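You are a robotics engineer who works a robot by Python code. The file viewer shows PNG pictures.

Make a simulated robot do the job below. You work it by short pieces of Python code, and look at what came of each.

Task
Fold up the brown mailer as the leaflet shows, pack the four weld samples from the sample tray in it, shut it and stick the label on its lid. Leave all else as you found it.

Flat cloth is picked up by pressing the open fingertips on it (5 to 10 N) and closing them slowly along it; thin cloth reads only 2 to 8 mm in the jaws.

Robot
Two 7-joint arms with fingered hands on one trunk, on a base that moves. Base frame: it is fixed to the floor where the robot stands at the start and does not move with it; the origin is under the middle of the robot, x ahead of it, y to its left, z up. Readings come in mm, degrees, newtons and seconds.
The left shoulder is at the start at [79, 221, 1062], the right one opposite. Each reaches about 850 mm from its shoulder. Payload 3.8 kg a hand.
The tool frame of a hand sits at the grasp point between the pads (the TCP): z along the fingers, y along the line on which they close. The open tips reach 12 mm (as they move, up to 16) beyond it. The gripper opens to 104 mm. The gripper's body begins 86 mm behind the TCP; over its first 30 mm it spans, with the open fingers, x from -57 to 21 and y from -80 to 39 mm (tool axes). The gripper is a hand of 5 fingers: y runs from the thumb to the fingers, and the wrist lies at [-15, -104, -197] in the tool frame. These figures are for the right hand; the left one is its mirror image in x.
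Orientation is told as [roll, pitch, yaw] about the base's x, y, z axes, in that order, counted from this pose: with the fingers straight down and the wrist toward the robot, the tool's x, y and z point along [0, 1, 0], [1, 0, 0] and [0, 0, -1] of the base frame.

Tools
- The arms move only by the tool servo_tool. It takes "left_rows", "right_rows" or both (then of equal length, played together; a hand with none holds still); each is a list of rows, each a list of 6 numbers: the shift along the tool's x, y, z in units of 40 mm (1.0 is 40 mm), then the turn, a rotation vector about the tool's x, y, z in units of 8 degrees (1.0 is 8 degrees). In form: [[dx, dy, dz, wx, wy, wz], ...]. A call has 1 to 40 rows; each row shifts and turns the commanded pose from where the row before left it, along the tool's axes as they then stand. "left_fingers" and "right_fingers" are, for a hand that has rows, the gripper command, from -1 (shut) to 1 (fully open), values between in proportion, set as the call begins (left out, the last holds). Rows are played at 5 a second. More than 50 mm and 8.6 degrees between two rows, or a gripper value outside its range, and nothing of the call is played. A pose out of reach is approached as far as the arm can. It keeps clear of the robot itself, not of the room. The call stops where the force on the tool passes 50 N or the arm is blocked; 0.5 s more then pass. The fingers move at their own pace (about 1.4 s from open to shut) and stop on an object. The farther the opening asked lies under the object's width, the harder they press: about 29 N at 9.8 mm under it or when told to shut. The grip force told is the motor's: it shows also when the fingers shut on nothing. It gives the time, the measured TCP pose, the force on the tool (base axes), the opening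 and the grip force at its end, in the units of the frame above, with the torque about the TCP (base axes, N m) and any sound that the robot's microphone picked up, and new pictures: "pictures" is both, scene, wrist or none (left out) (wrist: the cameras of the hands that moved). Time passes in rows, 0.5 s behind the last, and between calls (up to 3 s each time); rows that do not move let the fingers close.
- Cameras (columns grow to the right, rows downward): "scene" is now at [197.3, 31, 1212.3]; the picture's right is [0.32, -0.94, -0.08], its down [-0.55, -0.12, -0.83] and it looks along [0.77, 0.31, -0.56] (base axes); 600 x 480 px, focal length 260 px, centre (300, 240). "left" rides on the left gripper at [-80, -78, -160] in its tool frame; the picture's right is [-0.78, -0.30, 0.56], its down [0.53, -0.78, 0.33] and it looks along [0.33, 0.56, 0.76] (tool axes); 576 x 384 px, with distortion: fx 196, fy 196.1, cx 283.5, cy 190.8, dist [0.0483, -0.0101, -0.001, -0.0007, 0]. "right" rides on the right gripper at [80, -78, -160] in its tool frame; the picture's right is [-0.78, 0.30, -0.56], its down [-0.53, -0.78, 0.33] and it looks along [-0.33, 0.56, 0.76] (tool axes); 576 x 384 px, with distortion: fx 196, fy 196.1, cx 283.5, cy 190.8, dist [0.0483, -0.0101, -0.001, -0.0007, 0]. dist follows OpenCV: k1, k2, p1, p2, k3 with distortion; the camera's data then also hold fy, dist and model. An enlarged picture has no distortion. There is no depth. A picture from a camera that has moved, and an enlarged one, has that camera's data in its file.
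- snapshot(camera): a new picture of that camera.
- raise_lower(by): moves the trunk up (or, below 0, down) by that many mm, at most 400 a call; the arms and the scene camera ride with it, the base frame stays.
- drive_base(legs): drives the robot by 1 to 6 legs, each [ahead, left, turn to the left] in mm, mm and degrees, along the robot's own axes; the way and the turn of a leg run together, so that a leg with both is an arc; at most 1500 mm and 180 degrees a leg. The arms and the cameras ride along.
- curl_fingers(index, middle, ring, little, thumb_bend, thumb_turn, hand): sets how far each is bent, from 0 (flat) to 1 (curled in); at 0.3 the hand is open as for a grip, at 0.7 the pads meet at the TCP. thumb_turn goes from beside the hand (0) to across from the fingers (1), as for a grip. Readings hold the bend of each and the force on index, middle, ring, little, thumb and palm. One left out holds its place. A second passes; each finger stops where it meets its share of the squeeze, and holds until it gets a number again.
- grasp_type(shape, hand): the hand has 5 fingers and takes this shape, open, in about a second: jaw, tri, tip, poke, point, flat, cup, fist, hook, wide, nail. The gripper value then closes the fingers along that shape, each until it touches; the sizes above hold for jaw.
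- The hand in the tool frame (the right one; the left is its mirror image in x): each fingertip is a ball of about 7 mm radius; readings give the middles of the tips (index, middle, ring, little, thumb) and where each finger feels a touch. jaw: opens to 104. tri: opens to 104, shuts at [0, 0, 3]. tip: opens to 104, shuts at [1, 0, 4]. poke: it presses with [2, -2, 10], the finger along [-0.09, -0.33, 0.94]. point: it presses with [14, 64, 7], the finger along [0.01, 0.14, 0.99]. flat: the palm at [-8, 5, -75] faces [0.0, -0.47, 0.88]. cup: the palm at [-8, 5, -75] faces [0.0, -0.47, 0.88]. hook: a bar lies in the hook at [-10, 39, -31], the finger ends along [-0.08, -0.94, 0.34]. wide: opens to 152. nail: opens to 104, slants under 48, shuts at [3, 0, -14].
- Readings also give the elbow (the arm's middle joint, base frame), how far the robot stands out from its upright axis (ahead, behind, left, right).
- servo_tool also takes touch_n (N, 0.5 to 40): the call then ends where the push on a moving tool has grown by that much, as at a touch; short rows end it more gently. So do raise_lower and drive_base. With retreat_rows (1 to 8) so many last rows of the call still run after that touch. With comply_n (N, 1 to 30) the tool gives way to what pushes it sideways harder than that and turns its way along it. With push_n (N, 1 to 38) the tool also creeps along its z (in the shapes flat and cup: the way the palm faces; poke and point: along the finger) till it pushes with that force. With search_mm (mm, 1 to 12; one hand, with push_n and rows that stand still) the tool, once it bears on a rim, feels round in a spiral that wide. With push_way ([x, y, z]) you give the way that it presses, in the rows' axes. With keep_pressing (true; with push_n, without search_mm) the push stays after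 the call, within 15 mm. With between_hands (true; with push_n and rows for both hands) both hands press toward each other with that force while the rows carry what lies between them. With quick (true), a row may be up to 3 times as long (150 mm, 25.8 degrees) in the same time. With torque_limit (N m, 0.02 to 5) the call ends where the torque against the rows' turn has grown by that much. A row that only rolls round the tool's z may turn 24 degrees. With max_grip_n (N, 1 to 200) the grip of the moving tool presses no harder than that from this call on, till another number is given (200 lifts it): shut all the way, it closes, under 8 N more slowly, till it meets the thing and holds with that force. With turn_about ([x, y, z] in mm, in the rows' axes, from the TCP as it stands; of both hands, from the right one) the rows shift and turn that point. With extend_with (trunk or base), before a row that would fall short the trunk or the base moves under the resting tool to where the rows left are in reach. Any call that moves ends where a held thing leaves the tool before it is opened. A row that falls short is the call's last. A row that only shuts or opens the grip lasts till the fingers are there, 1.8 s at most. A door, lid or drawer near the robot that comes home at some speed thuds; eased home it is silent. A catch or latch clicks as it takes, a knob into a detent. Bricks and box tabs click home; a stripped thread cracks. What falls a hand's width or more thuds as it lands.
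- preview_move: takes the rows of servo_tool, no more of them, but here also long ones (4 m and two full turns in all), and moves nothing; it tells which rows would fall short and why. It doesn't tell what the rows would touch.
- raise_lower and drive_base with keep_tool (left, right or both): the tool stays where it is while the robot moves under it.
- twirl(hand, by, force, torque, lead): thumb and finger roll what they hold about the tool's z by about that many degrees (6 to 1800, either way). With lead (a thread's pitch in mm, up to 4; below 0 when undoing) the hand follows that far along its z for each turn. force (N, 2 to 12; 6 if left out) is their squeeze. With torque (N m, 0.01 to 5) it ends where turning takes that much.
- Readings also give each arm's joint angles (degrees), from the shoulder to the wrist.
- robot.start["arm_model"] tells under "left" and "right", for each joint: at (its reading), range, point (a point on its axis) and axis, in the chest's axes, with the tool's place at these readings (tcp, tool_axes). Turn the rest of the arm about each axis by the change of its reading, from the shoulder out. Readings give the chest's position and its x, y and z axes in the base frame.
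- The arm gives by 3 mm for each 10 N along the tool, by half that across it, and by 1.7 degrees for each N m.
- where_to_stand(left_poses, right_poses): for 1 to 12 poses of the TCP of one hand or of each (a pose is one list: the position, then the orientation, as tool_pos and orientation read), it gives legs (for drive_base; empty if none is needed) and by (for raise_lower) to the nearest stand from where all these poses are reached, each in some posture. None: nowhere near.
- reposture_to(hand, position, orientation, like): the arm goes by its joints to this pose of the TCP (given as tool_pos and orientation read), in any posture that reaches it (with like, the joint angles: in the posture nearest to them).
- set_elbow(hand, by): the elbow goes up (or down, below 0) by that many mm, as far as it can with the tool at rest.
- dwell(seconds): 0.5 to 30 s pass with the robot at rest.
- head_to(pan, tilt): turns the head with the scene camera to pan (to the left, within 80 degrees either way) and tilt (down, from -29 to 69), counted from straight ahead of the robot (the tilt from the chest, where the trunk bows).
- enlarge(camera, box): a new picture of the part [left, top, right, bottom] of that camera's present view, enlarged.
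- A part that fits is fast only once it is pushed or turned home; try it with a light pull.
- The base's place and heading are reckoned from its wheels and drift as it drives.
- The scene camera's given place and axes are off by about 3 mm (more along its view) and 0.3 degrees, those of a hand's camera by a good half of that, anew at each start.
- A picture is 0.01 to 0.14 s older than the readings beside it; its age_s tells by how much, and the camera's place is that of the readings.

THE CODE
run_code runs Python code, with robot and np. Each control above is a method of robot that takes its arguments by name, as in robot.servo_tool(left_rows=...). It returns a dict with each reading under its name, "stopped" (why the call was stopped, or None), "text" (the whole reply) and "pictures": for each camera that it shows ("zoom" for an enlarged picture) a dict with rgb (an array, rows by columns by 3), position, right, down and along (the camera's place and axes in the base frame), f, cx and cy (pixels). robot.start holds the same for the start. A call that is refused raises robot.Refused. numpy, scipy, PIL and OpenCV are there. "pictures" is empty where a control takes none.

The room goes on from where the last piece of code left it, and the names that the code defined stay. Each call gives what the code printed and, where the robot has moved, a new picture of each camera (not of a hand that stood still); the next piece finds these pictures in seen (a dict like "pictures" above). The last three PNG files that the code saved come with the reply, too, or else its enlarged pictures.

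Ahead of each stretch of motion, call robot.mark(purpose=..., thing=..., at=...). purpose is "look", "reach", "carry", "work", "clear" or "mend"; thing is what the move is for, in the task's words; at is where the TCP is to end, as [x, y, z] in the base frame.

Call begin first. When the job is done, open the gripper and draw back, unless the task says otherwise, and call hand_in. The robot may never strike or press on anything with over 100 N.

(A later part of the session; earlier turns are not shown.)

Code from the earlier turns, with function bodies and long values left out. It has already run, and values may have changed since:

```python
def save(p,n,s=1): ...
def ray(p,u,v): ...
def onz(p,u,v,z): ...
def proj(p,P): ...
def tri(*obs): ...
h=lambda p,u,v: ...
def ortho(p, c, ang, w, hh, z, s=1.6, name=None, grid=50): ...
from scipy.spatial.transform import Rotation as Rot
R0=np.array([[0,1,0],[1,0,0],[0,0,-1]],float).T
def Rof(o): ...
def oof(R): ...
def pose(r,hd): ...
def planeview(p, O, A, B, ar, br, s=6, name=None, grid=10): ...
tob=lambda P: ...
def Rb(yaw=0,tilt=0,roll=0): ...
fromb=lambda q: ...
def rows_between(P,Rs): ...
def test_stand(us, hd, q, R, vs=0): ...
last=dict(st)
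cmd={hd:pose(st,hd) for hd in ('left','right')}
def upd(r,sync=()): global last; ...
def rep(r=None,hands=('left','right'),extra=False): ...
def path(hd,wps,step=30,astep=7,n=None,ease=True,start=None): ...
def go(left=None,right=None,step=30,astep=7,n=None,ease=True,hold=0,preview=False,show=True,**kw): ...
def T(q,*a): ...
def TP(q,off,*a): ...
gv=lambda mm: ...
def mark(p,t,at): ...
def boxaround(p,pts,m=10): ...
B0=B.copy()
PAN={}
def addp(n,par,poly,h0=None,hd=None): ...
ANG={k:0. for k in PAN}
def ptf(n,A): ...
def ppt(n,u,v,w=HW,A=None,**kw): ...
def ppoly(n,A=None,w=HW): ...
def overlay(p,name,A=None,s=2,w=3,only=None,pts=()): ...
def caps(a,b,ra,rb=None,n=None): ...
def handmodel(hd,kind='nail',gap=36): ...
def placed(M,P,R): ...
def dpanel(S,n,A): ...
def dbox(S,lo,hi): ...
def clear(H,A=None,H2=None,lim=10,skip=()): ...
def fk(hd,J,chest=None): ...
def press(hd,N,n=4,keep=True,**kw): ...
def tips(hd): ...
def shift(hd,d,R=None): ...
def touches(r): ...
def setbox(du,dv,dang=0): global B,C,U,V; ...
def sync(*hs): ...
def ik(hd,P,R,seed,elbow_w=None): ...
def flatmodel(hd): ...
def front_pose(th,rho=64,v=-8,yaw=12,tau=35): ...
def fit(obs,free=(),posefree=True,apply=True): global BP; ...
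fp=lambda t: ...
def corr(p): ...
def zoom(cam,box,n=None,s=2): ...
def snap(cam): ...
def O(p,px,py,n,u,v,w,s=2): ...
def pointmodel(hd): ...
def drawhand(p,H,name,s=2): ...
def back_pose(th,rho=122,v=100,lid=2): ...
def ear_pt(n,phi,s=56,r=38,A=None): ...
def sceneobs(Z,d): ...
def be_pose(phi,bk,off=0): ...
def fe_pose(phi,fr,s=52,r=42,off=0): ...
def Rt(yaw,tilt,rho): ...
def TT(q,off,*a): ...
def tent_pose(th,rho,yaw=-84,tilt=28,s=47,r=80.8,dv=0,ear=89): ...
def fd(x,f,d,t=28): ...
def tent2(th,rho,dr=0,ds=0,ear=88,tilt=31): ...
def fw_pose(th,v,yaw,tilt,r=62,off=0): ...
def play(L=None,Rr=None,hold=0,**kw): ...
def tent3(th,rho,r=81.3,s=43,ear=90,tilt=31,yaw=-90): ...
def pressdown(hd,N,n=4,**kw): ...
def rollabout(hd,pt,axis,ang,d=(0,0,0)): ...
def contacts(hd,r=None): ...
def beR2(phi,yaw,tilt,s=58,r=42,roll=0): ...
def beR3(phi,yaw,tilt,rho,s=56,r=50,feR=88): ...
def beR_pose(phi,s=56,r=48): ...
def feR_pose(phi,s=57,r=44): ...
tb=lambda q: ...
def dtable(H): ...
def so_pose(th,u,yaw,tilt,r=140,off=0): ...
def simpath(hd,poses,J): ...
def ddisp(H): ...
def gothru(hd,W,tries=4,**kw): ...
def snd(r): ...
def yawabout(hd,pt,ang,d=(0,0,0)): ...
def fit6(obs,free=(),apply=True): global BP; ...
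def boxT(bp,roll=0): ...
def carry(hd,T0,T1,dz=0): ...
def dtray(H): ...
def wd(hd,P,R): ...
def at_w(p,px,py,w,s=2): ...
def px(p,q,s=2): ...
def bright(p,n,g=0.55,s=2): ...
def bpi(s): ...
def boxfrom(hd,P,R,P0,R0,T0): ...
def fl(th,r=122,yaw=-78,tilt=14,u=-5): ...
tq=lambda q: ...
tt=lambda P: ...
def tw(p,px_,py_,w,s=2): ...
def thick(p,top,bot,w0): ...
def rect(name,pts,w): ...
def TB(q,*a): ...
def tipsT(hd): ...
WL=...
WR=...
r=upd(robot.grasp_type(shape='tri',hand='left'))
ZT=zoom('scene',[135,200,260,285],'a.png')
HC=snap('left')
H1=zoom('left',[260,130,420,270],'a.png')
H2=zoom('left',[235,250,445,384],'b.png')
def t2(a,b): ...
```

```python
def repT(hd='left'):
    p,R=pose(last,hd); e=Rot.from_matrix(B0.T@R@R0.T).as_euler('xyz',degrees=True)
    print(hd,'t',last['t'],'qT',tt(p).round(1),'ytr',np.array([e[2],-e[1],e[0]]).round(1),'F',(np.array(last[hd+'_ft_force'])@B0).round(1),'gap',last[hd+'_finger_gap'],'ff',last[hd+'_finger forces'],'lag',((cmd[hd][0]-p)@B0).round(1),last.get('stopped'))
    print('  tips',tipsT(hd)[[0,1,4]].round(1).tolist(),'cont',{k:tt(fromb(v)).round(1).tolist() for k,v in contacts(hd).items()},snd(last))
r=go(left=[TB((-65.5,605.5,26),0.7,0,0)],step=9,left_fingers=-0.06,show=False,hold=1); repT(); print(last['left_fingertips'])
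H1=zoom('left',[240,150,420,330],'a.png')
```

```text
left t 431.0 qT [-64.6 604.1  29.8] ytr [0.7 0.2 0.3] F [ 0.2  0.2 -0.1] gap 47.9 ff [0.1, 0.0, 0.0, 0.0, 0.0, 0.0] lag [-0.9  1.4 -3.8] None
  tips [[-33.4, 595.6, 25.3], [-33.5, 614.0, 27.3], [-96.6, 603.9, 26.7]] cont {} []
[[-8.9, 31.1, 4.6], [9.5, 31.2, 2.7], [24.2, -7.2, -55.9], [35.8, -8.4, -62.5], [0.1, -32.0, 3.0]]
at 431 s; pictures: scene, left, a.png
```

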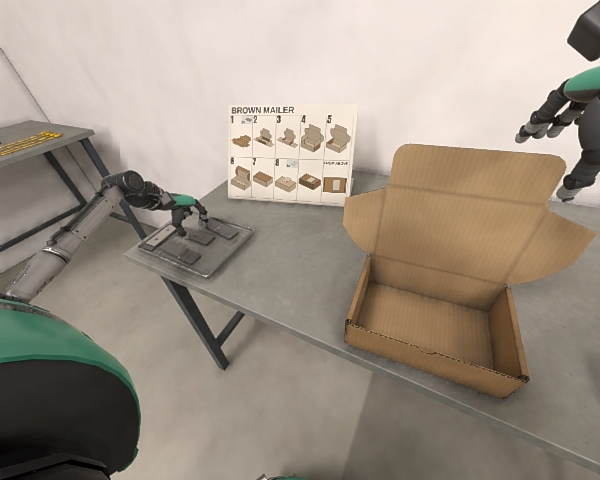

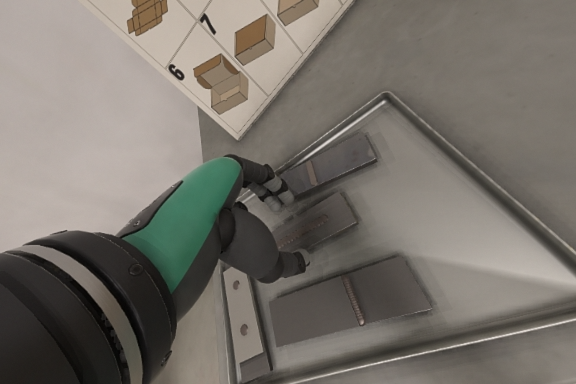

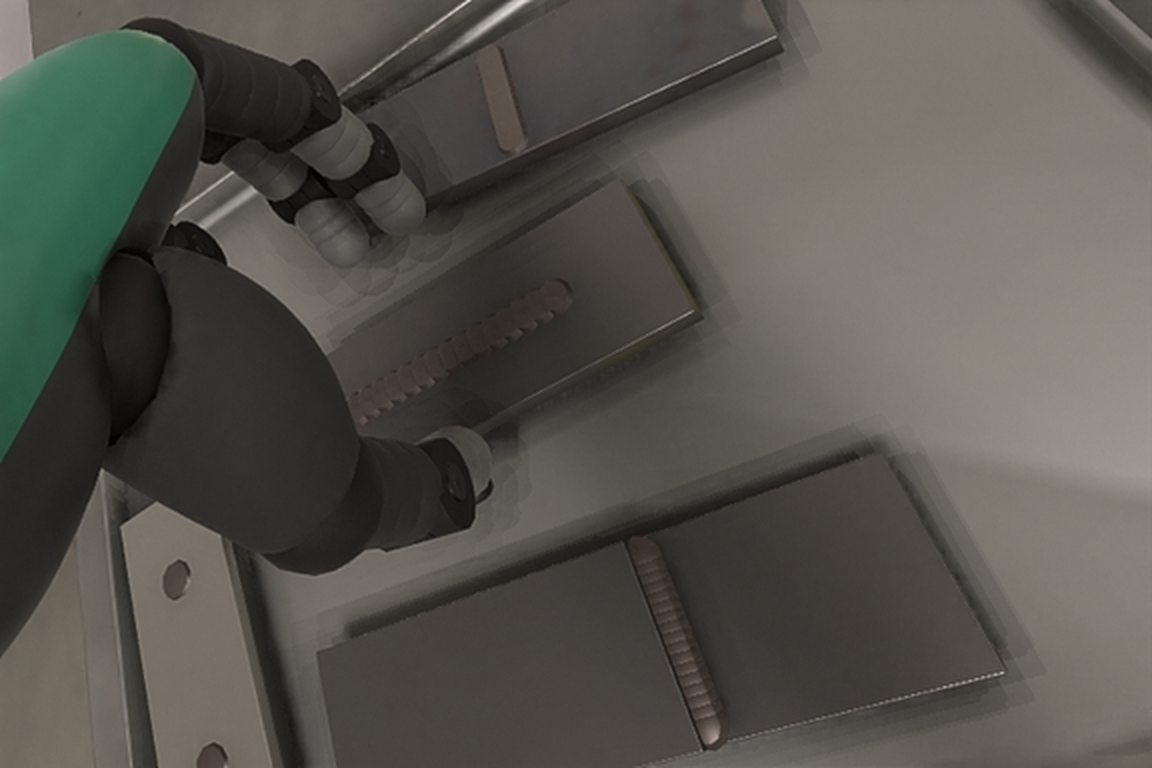

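```python
sync('left')
r=go(left=[TB((-65.3,605.3,11),0.7,0,0)],step=5,touch_n=2.5,show=False); repT()
r=upd(robot.servo_tool(left_rows=[[0]*6],left_fingers=-1,max_grip_n=20)); repT(); print(last['left_fingertips'],last['left_gripper_force'])
H1=zoom('left',[240,150,420,330],'a.png')
```

```text
left t 432.7 qT [-66.4 605.8  15.8] ytr [0.7 0.1 0.3] F [-0.2 -0.8  0.4] gap 47.9 ff [0.0, 0.0, 0.0, 0.0, 0.5, 0.1] lag [0. 0. 0.] stopped in row 5 (left hand): the force on the tool changed by as much as was asked; the commanded pose now lies on the row's line, as far along as the tool got
  tips [[-35.2, 597.3, 11.2], [-35.3, 615.7, 13.2], [-98.4, 605.6, 12.7]] cont {'thumb': [-102.2, 601.2, 3.8]} []
left t 433.4 qT [-67.  605.7  16.1] ytr [0.7 0.1 0.3] F [-1.2  0.   1.5] gap 35.8 ff [0.1, 0.0, 0.0, 0.0, 2.0, 0.0] lag [ 0.5  0.1 -0.3] None
  tips [[-44.3, 596.5, 12.7], [-41.9, 615.1, 12.7], [-93.6, 605.3, 13.6]] cont {'thumb': [-93.7, 604.0, 7.3]} []
[[-9.5, 22.5, 3.4], [9.0, 25.2, 3.5], [24.2, -7.2, -55.9], [35.8, -8.4, -62.5], [-0.1, -26.6, 2.5]] 0.1
at 433 s; pictures: scene, left, a.png
```

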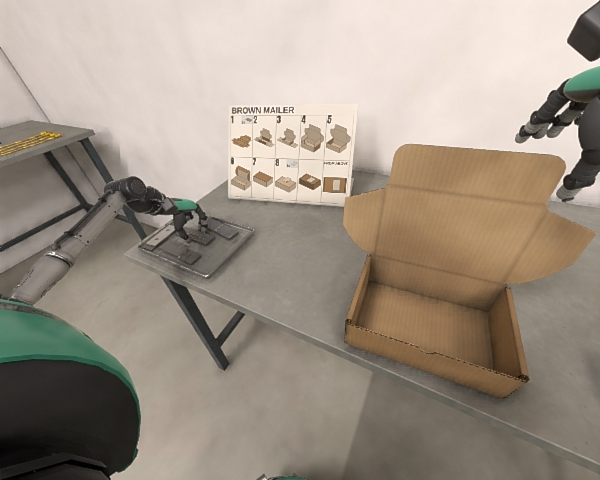

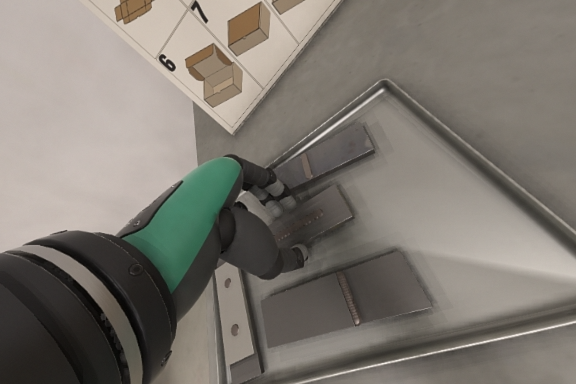

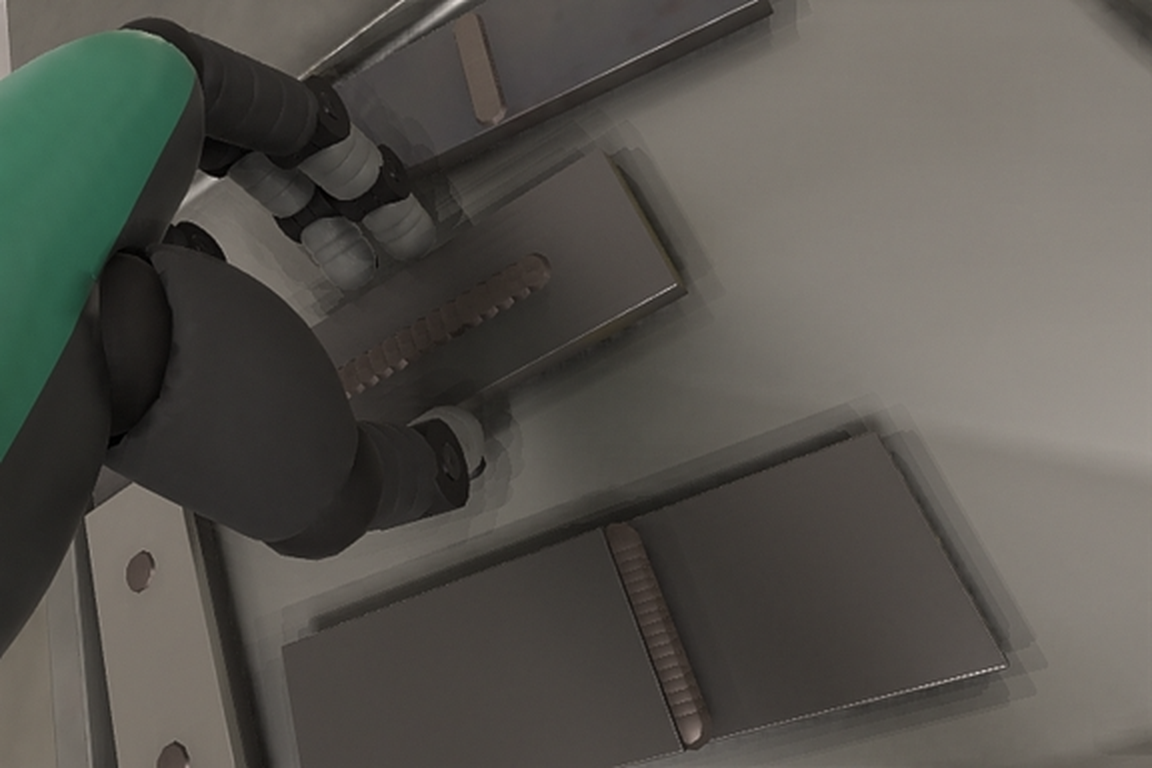

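```python
r=upd(robot.servo_tool(left_rows=[[0]*6]*3)); repT(); print(last['left_fingertips'],last['left_gripper_force'])
H1=zoom('left',[255,190,355,280],'a.png')
```

```text
left t 434.5 qT [-65.6 604.3  18. ] ytr [0.8 0.1 0.3] F [-0.5 -0.2  2. ] gap 27.7 ff [9.5, 8.8, 0.0, 0.0, 18.1, 0.1] lag [-0.8  1.5 -2.2] None
  tips [[-46.3, 595.7, 13.8], [-46.4, 613.4, 14.3], [-91.3, 604.9, 14.5]] cont {'index': [-50.1, 595.5, 12.5], 'middle': [-50.8, 613.7, 13.5], 'thumb': [-87.1, 604.6, 13.7]} []
[[-8.9, 19.2, 4.2], [8.8, 19.3, 3.8], [25.3, -7.2, -60.0], [36.0, -7.1, -66.4], [0.9, -25.7, 3.5]] 20.1
at 434 s; pictures: scene, left, a.png
```

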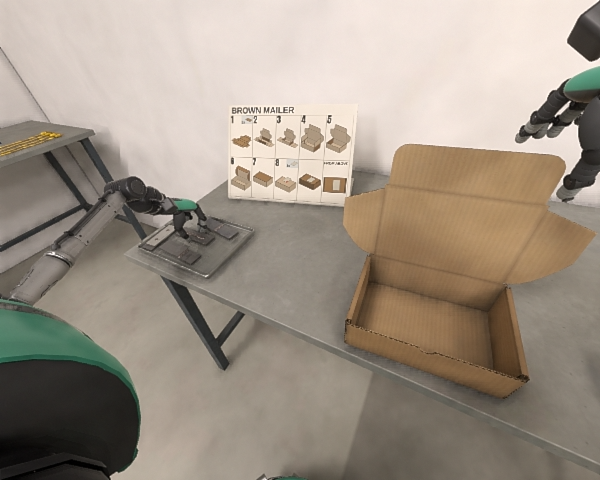

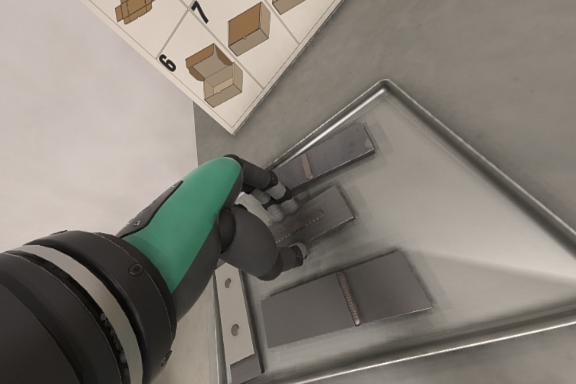

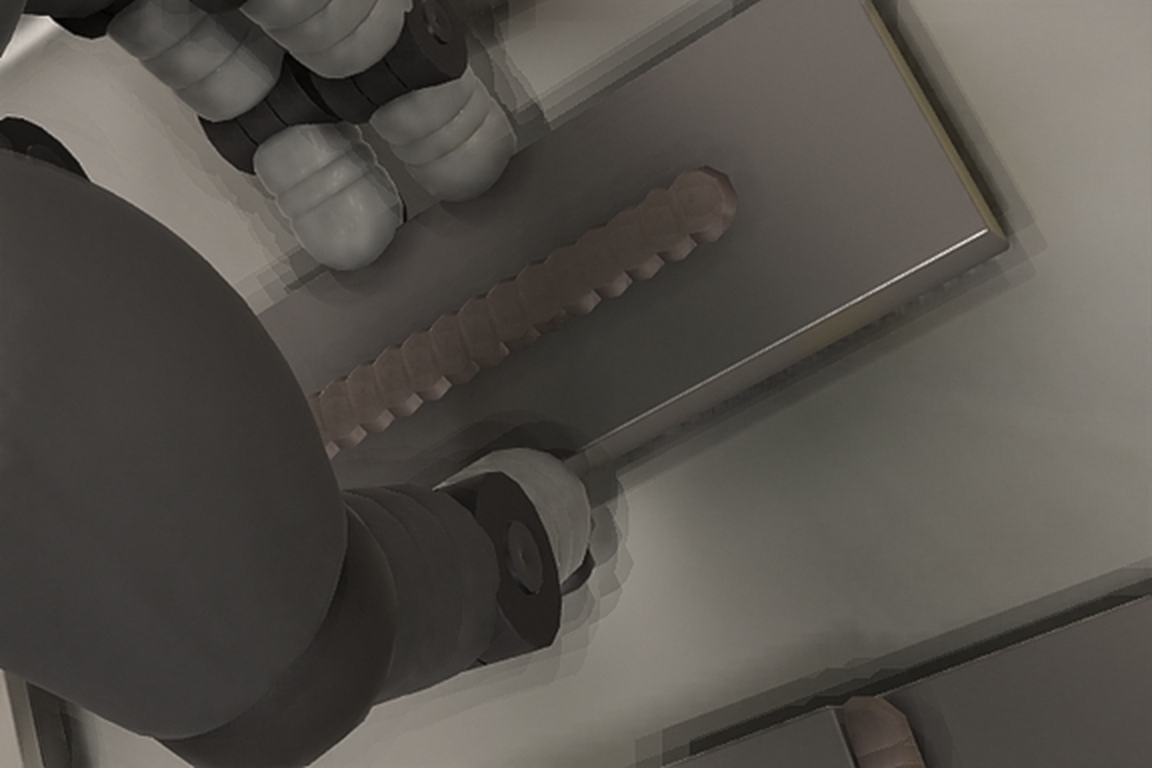

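```python
print(PAN)
s=snap('scene'); l=snap('left'); r_=snap('right')
save(s,'s.png'); save(l,'l.png'); save(r_,'r.png')
repT('left'); rep(hands=('right',))
```

```text
{'base': {'par': None, 'poly': array([[ -80.4, -124.6],
       [  80.4, -124.6],
       [  80.4,  124.6],
       [ -80.4,  124.6]]), 'h0': None, 'hd': None}, 'front': {'par': 'base', 'poly': array([[ -80.4, -122.1],
       [-158.4, -122.1],
       [-158.4,  122.1],
       [ -80.4,  122.1]]), 'h0': (np.float64(-80.43299999999999), np.float64(0.0)), 'hd': (-1, 0)}, 'back': {'par': 'base', 'poly': array([[  80.4, -122.1],
       [ 158.4, -122.1],
       [ 158.4,  122.1],
       [  80.4,  122.1]]), 'h0': (np.float64(80.43299999999999), np.float64(0.0)), 'hd': (1, 0)}, 'lid': {'par': 'back', 'poly': array([[ 158.4, -113.2],
       [ 316.3, -113.2],
       [ 316.3,  113.2],
       [ 158.4,  113.2]]), 'h0': (np.float64(158.3835), np.float64(0.0)), 'hd': (1, 0)}, 'tuck': {'par': 'lid', 'poly': array([[ 316.3, -109.2],
       [ 372.4, -109.2],
       [ 383.3, -103.3],
       [ 388.3,  -91.4],
       [ 388.3,   91.4],
       [ 383.3,  103.3],
       [ 372.4,  109.2],
       [ 316.3,  109.2]]), 'h0': (np.float64(316.27049999999997), np.float64(0.0)), 'hd': (1, 0)}, 'feL': {'par': 'front', 'poly': array([[ -83.4,  122.1],
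       [ -83.4,  198.6],
       [-140. ,  198.6],
       [-152.9,  173.8],
       [-155.9,  122.1]]), 'h0': (np.float64(0.0), np.float64(122.139)), 'hd': (0, 1)}, 'beL': {'par': 'back', 'poly': array([[ 83.4, 122.1],
       [ 83.4, 198.6],
       [140. , 198.6],
       [152.9, 173.8],
       [155.9, 122.1]]), 'h0': (np.float64(0.0), np.float64(122.139)), 'hd': (0, 1)}, 'leL': {'par': 'lid', 'poly': array([[160.9, 113.2],
       [166.8, 134.1],
       [188.7, 158.9],
       [227.4, 182.7],
       [287. , 182.7],
       [309.8, 113.2]]), 'h0': (np.float64(0.0), np.float64(113.202)), 'hd': (0, 1)}, 'soL': {'par': 'base', 'poly': array([[-81.4, 124.6],
       [-81.4, 202.6],
       [ 81.4, 202.6],
       [ 81.4, 124.6]]), 'h0': (np.float64(0.0), np.float64(124.6215)), 'hd': (0, 1)}, 'srL': {'par': 'soL', 'poly': array([[-78.4, 202.6],
       [-78.4, 210. ],
       [ 78.4, 210. ],
       [ 78.4, 202.6]]), 'h0': (np.float64(0.0), np.float64(202.572)), 'hd': (0, 1)}, 'siL': {'par': 'srL', 'poly': array([[-78.4, 210. ],
       [-76.5, 286. ],
       [ 76.5, 286. ],
       [ 78.4, 210. ]]), 'h0': (np.float64(0.0), np.float64(210.0195)), 'hd': (0, 1)}, 'feR': {'par': 'front', 'poly': array([[ -83.4, -122.1],
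       [ -83.4, -198.6],
       [-140. , -198.6],
       [-152.9, -173.8],
       [-155.9, -122.1]]), 'h0': (np.float64(0.0), np.float64(-122.139)), 'hd': (0, -1)}, 'beR': {'par': 'back', 'poly': array([[  83.4, -122.1],
       [  83.4, -198.6],
       [ 140. , -198.6],
       [ 152.9, -173.8],
       [ 155.9, -122.1]]), 'h0': (np.float64(0.0), np.float64(-122.139)), 'hd': (0, -1)}, 'leR': {'par': 'lid', 'poly': array([[ 160.9, -113.2],
       [ 166.8, -134.1],
       [ 188.7, -158.9],
       [ 227.4, -182.7],
       [ 287. , -182.7],
       [ 309.8, -113.2]]), 'h0': (np.float64(0.0), np.float64(-113.202)), 'hd': (0, -1)}, 'soR': {'par': 'base', 'poly': array([[ -81.4, -124.6],
       [ -81.4, -202.6],
       [  81.4, -202.6],
       [  81.4, -124.6]]), 'h0': (np.float64(0.0), np.float64(-124.6215)), 'hd': (0, -1)}, 'srR': {'par': 'soR', 'poly': array([[ -78.4, -202.6],
       [ -78.4, -210. ],
       [  78.4, -210. ],
       [  78.4, -202.6]]), 'h0': (np.float64(0.0), np.float64(-202.572)), 'hd': (0, -1)}, 'siR': {'par': 'srR', 'poly': array([[ -78.4, -210. ],
       [ -76.5, -286. ],
       [  76.5, -286. ],
       [  78.4, -210. ]]), 'h0': (np.float64(0.0), np.float64(-210.0195)), 'hd': (0, -1)}}
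left t 434.5 qT [-65.6 604.3  18. ] ytr [0.8 0.1 0.3] F [-0.5 -0.2  2. ] gap 27.7 ff [9.5, 8.8, 0.0, 0.0, 18.1, 0.1] lag [-0.8  1.5 -2.2] None
  tips [[-46.3, 595.7, 13.8], [-46.4, 613.4, 14.3], [-91.3, 604.9, 14.5]] cont {'index': [-50.1, 595.5, 12.5], 'middle': [-50.8, 613.7, 13.5], 'thumb': [-87.1, 604.6, 13.7]} []
  > left joints allow a turn about the tool's z of: [40.0, -140.0]
right t 434.5 q [ 51.5 -68.3 316.4] yaw,tilt,roll [14.5 13.4 -2.2] F [ 0.4 -0.3 -0.4] gap 88.3 ff [0.0, 0.0, 0.0, 0.0, 0.0, 0.1] lag [ 0.2  0.1 -0.1]
at 434 s; pictures: s.png, l.png, r.png
```

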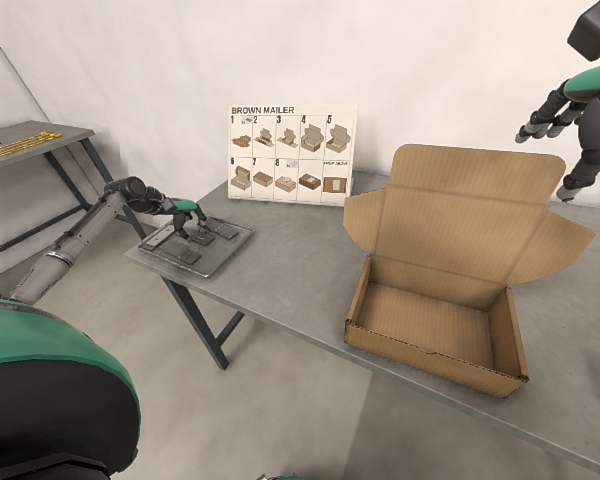

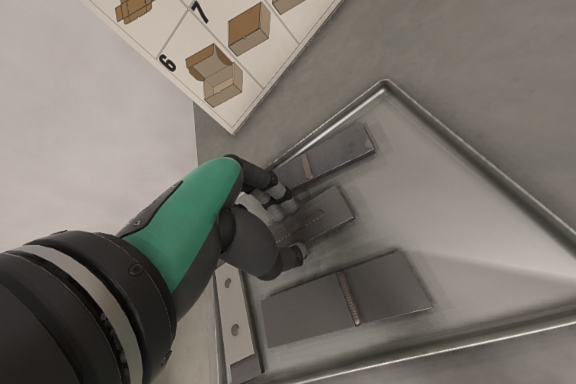

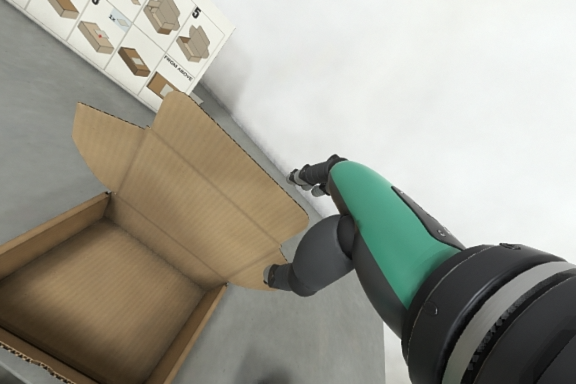

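```python
zl=zoom('scene',[222,150,362,210],'zl.png',2)
zb=zoom('scene',[330,130,600,410],'zb.png',2)
overlay(zb,'ob.png',only=['base','front','back','lid','tuck','leL','leR','soL','soR','srL','srR'])
zg=zoom('left',[220,140,380,300],'zg.png',2)
import os; os.remove('zb.png')
```

```text
at 434 s; pictures: zl.png, ob.png, zg.png
```

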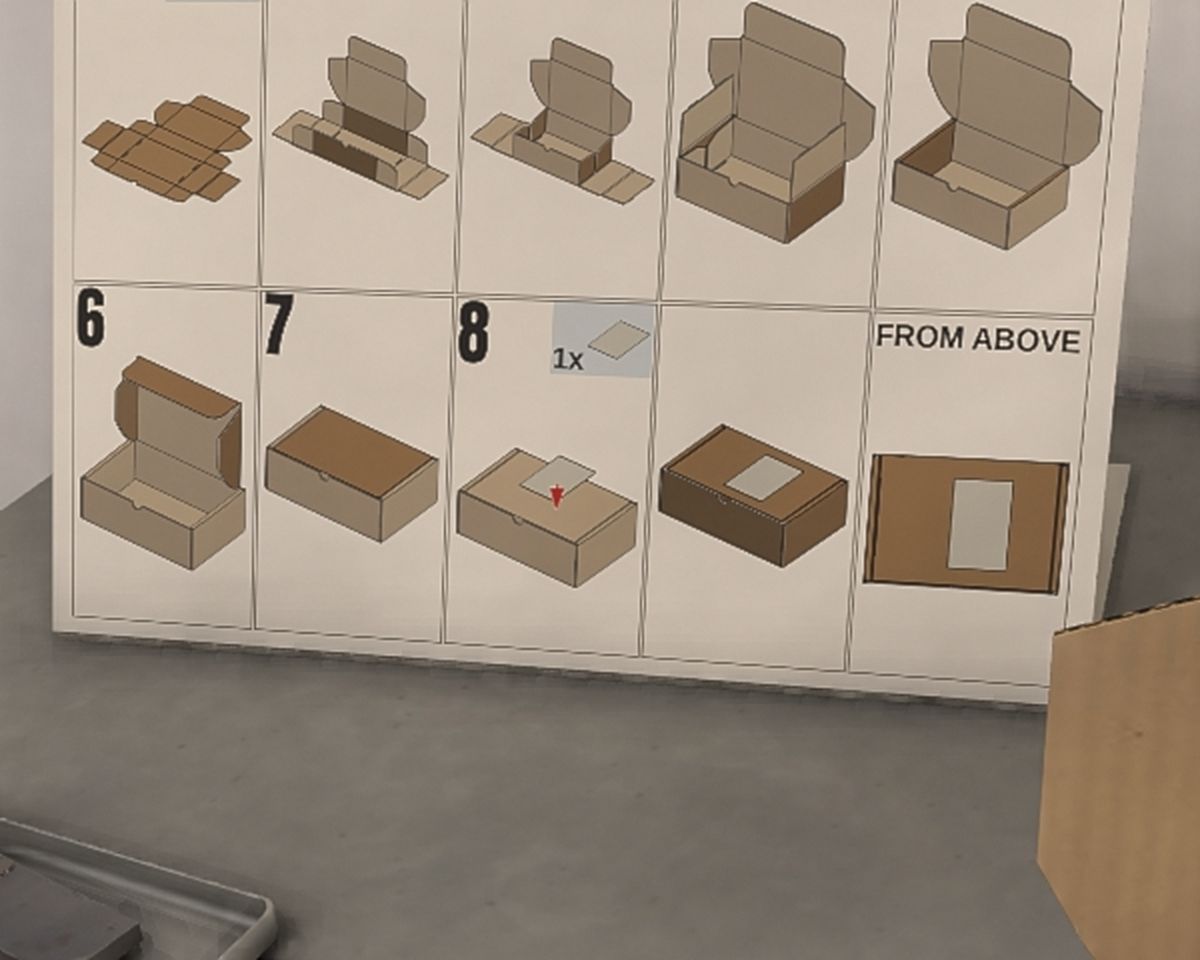

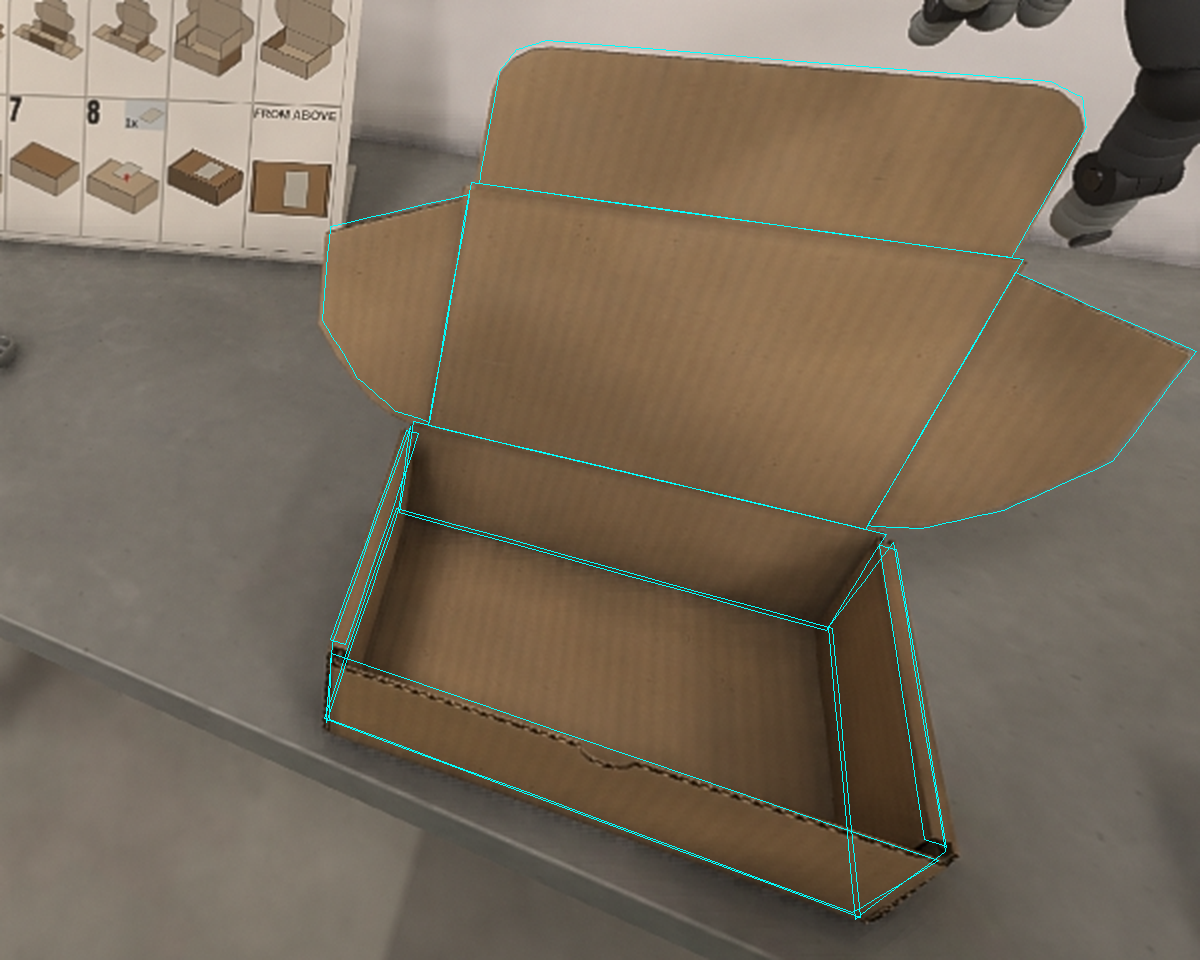

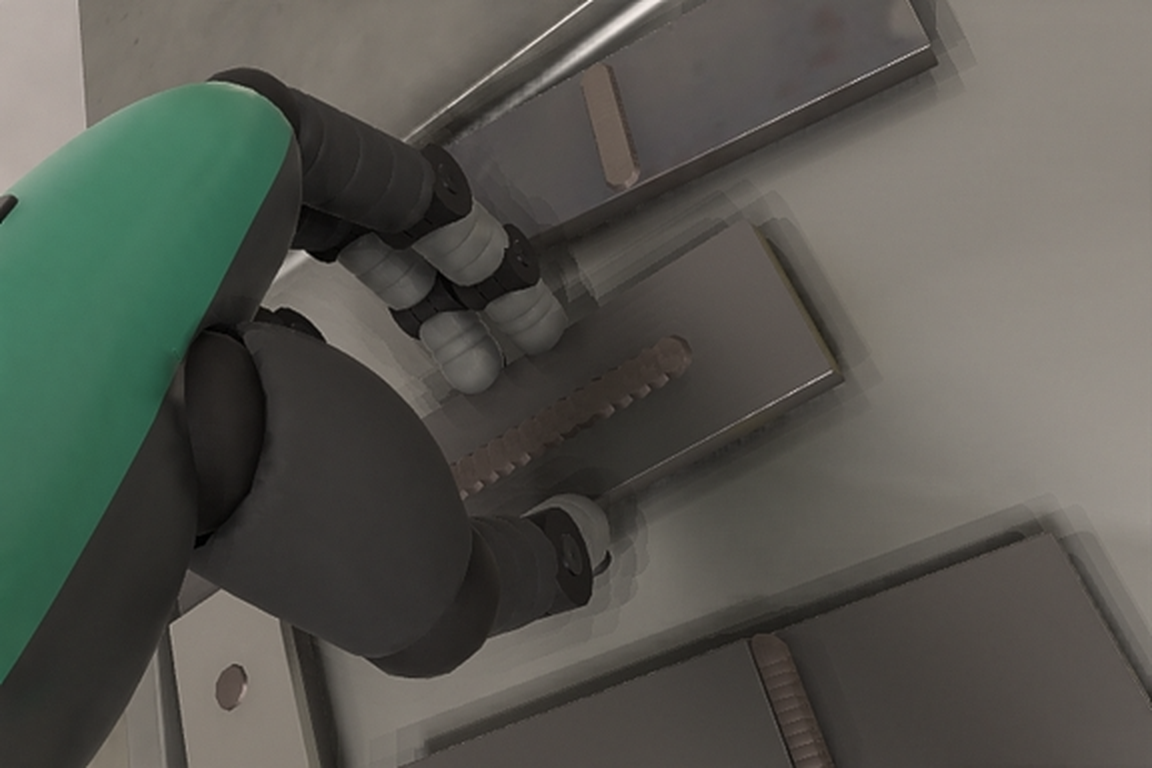

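```python
zr=zoom('right',[0,80,330,384],'zr.png',2)
obs=[(zb,868,921,2,'base',-80.4,-124.6,0),(zb,327,729,2,'base',-80.4,124.6,0),
     (zb,470,190,2,'lid',316.3,113.2,3),(zb,1023,264,2,'lid',316.3,-113.2,3),(zb,430,425,2,'lid',158.4,113.2,3),(zb,866,528,2,'lid',158.4,-113.2,3),
     (zb,1195,353,2,'leR',287,-182.7,3),(zb,328,233,2,'leL',287,182.7,3)]
fit(obs,free=('lid','leL','leR'),apply=False)
overlay(zr,'or.png',only=['base','front','back','lid','tuck','leL','leR','soL','soR','srL','srR'])
os.remove('zr.png')
HR=placed(handmodel('right','jaw',90),*cmd['right'])
ML=handmodel('left','jaw',48)
for q in [(4,-55,130),(4,-55,70),(4,-55,16),(4,-2,16),(4,51,16),(-30,100,130),(-40,200,130)]:
    P,R=T(q,-90); print(q,wd('left',P,R),clear(placed(ML,P,R),H2=HR,lim=15))
W=[TB((-65.6,604,60),0.7),TB((-90,500,110),-15),T((-30,200,130),-70),T((0,20,125),-90),T((4,-55,105),-90),T((4,-55,30),-90)]
go(left=W,preview=True)
```

```text
pose [-94.9 -16.9   3.8] {'lid': np.float64(0.7), 'leL': np.float64(12.6), 'leR': np.float64(-1.6)} res [0.9 1.  0.9 1.3 2.  0.3 1.1 0.5]
(4, -55, 130) 474 []
(4, -55, 70) 478 []
(4, -55, 16) 488 [(2, 'others', 'base'), (3, 'index', 'base'), (4, 'thumb', 'base'), (5, 'others', 'table'), (13, 'others', 'siR')]
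(4, -2, 16) 468 [(2, 'others', 'base'), (3, 'index', 'base'), (4, 'thumb', 'base'), (5, 'others', 'table')]
(4, 51, 16) 454 [(2, 'others', 'base'), (3, 'index', 'base'), (4, 'thumb', 'base'), (5, 'others', 'table')]
(-30, 100, 130) 397 []
(-40, 200, 130) 387 []
29 rows: every row is in reach
left fingertips at the last pose, as now bent (base frame): [[607.0, 243.0, 828.0], [624.0, 248.0, 828.0], [633.0, 277.0, 892.0], [644.0, 280.0, 898.0], [605.0, 289.0, 829.0]]
at 434 s; pictures: scene, or.png
```

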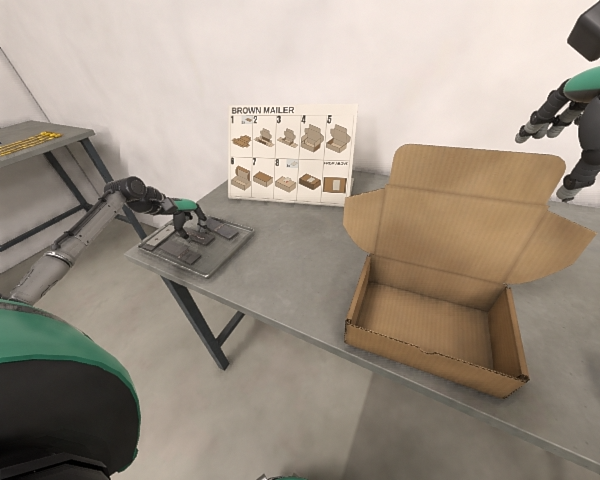

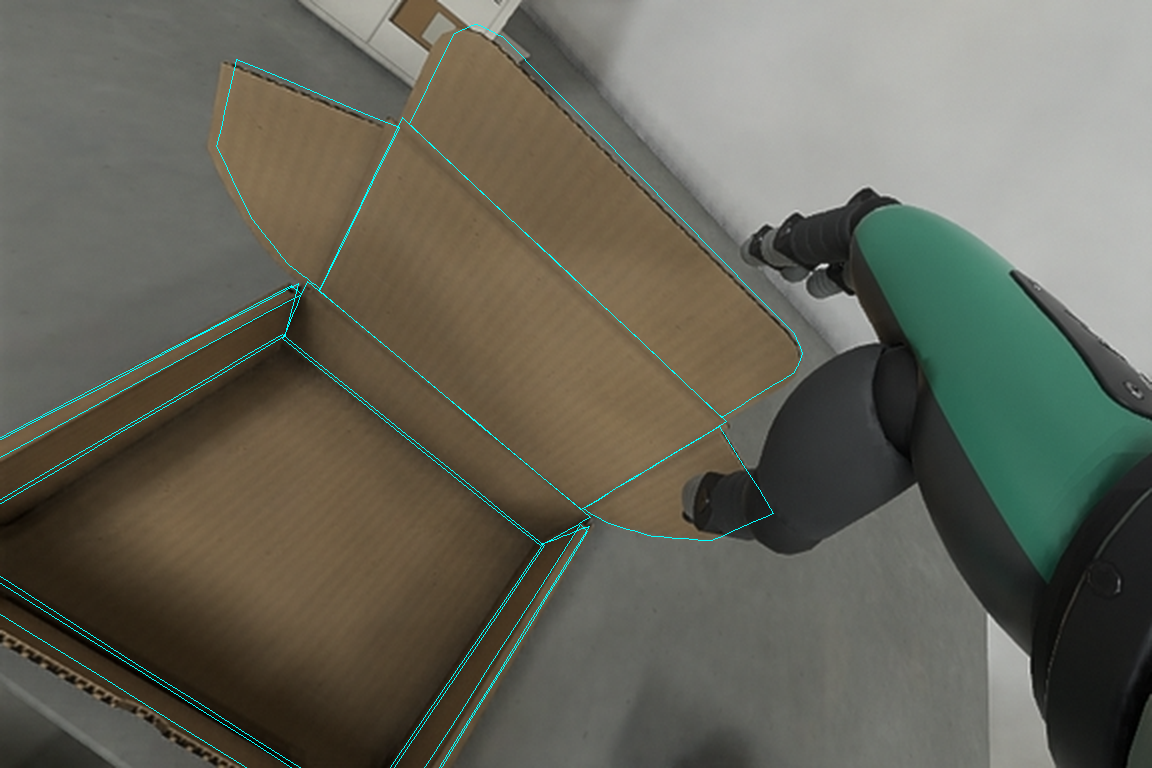

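```python
BP=[-95.2,-16.5,3.6]; setbox(*BP); ANG.update(lid=0.3,leL=12.6,leR=-1.5)
mark('carry','weld sample',fromb((4,-55,18)))
r=go(left=[TB((-65.6,604.8,44),0.7)],step=7,ease=False,show=False); repT('left')
zg=zoom('left',[200,110,400,310],'zg.png',2)
```

```text
left t 436.1 qT [-64.7 603.4  43. ] ytr [ 0.8 -0.1 -0.4] F [-0.   0.3 -2.8] gap 18.5 ff [6.1, 7.8, 0.1, 0.0, 14.8, 0.0] lag [-0.9  1.4  1. ] None
  tips [[-52.2, 595.4, 40.1], [-49.1, 612.5, 38.8], [-84.5, 604.2, 40.4]] cont {'index': [-53.4, 590.1, 32.5], 'middle': [-50.5, 613.1, 32.3], 'thumb': [-87.3, 608.3, 32.9]} []
at 436 s; pictures: scene, left, zg.png
```

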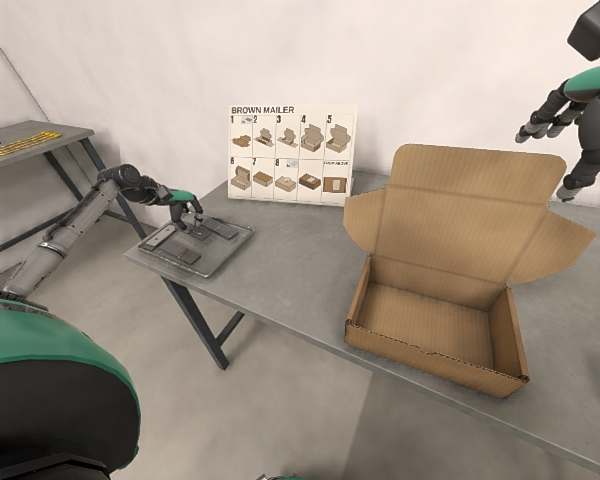

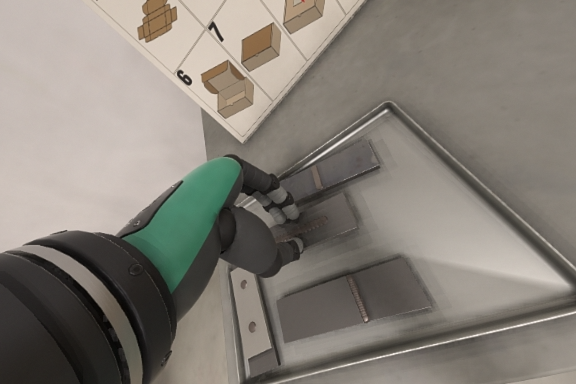

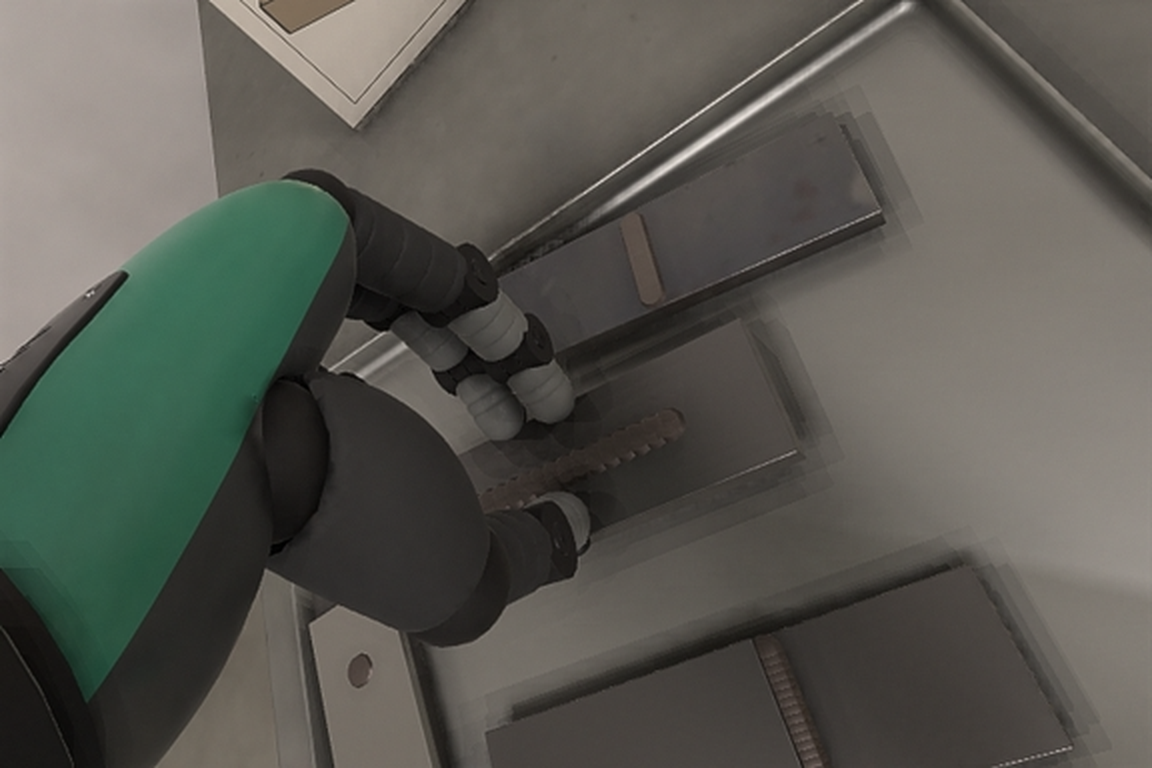

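```python
r=robot.snapshot(camera='left'); print(r['text'][:1500])
zg2=zoom('left',[255,180,375,270],'zg2.png',2)
zs=zoom('scene',[160,190,240,260],'zs.png',2)
for nm,(x,y) in {'near-right':(797,450),'far-right':(738,318)}.items():
    for w in (20,25,30,35): print(nm,w,tw(zg,x,y,w).round(1))
```

```text
taken
near-right 20 [-87.3 549.   20. ]
near-right 25 [-88.7 548.3  25. ]
near-right 30 [-90.2 547.6  30. ]
near-right 35 [-91.6 546.9  35. ]
far-right 20 [-50.4 545.8  20. ]
far-right 25 [-52.9 545.2  25. ]
far-right 30 [-55.3 544.6  30. ]
far-right 35 [-57.8 544.   35. ]
at 436 s; pictures: zg2.png, zs.png
```

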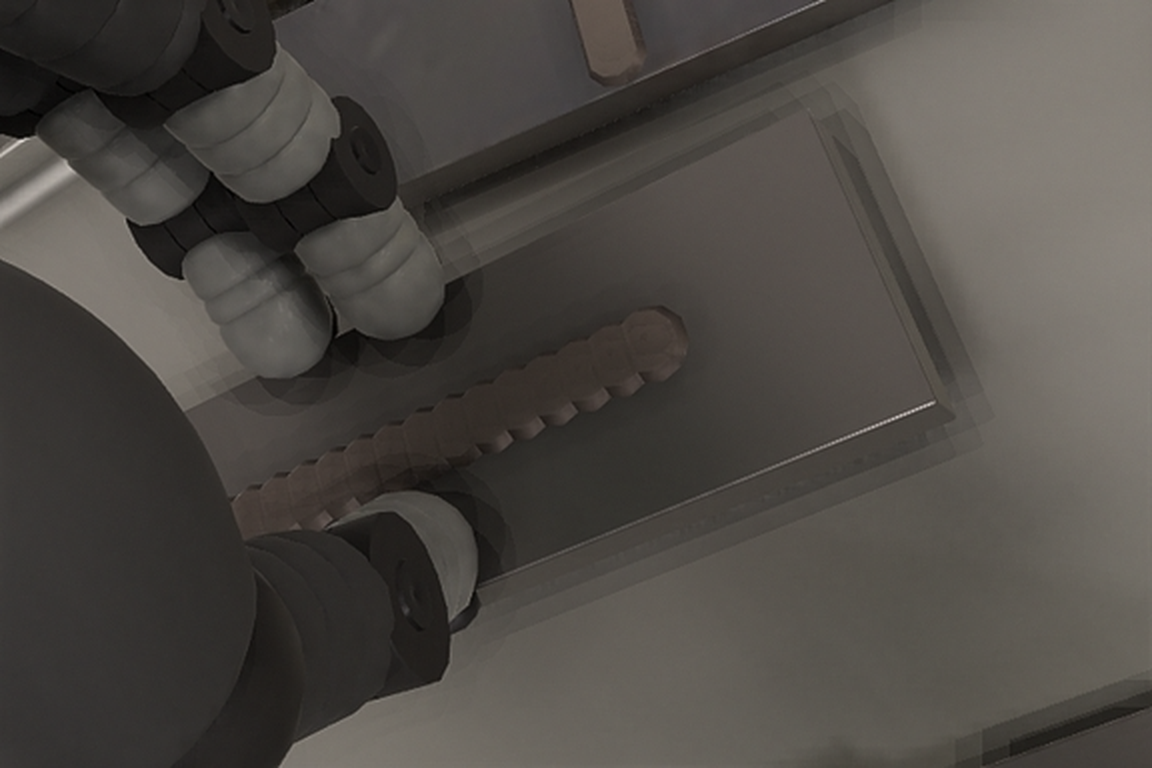

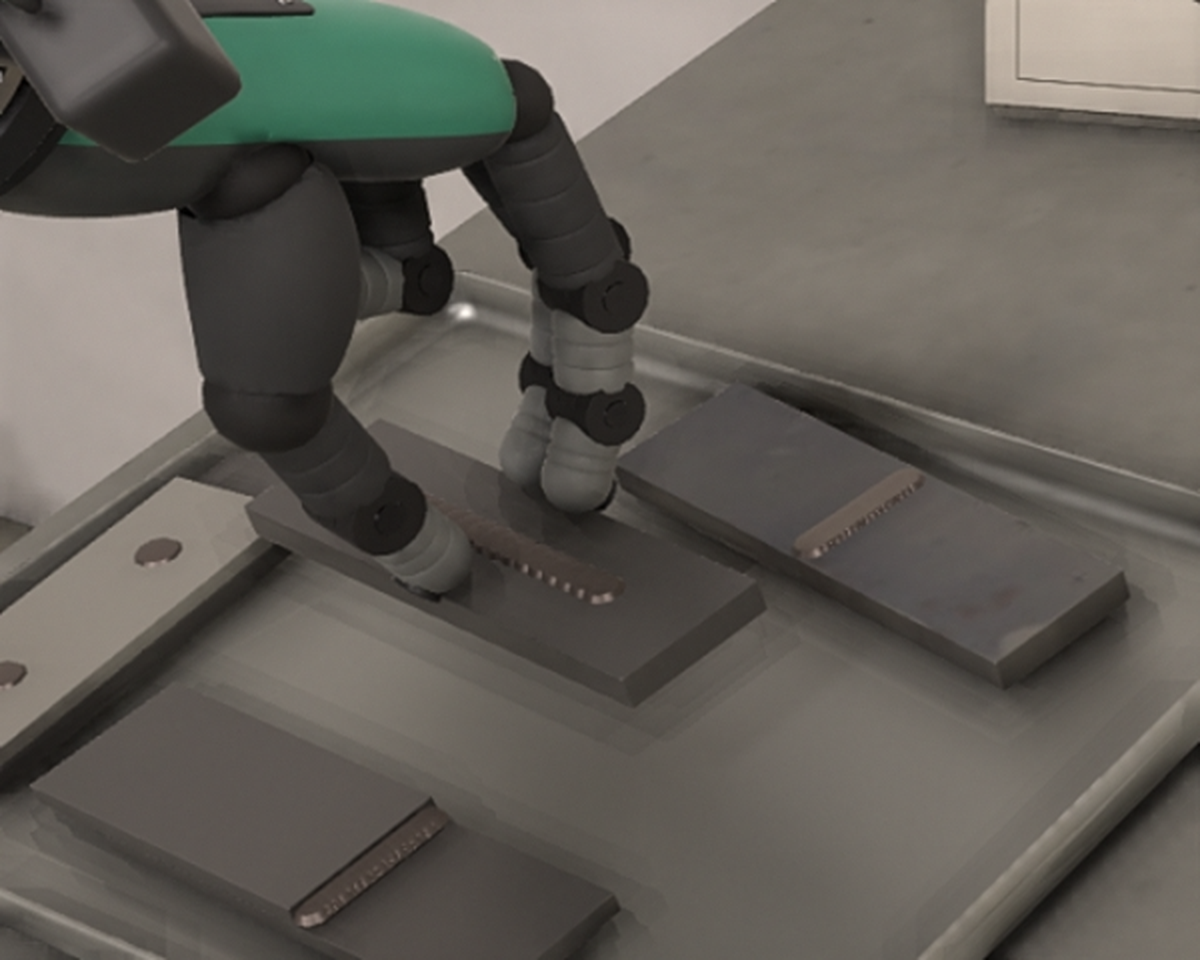

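```python
mark('mend','weld sample',tq((-75,380,19)))
r=go(left=[TB((-70,540,45),0.7),TB((-75,410,44),0.7),TB((-75,384,36),0.7),TB((-75,380,26),0.7)],step=22,show=False); repT('left')
if not r['stopped']:
    r=go(left=[TB((-75,380,13),0.7)],step=4,ease=False,touch_n=2.0,show=False); repT('left')
zs=zoom('scene',[200,210,300,290],'zs.png',2)
```

```text
left t 439.0 qT [-72.9 380.6  26.3] ytr [ 0.8 -0.1 -0.4] F [-0.2  0.4 -3.2] gap 18.4 ff [6.0, 7.7, 0.0, 0.0, 14.5, 0.0] lag [-2.1 -0.6 -0.3] None
  tips [[-60.4, 372.6, 23.4], [-57.3, 389.7, 22.1], [-92.7, 381.4, 23.7]] cont {'index': [-62.1, 367.5, 15.5], 'middle': [-59.1, 390.7, 14.7], 'thumb': [-95.4, 385.4, 15.9]} []
left t 440.4 qT [-74.6 379.3  18.9] ytr [ 0.8 -0.1 -0.4] F [ 0.8  1.2 -1.3] gap 18.3 ff [6.2, 8.1, 0.0, 0.0, 14.8, 0.0] lag [0. 0. 0.] stopped in row 4 (left hand): the force on the tool changed by as much as was asked; the commanded pose now lies on the row's line, as far along as the tool got
  tips [[-62.8, 371.6, 16.0], [-59.9, 387.5, 14.3], [-94.4, 380.1, 16.3]] cont {'index': [-63.3, 365.8, 7.5], 'middle': [-61.7, 389.5, 8.0], 'thumb': [-97.9, 382.7, 7.5]} []
at 440 s; pictures: scene, left, zs.png
```

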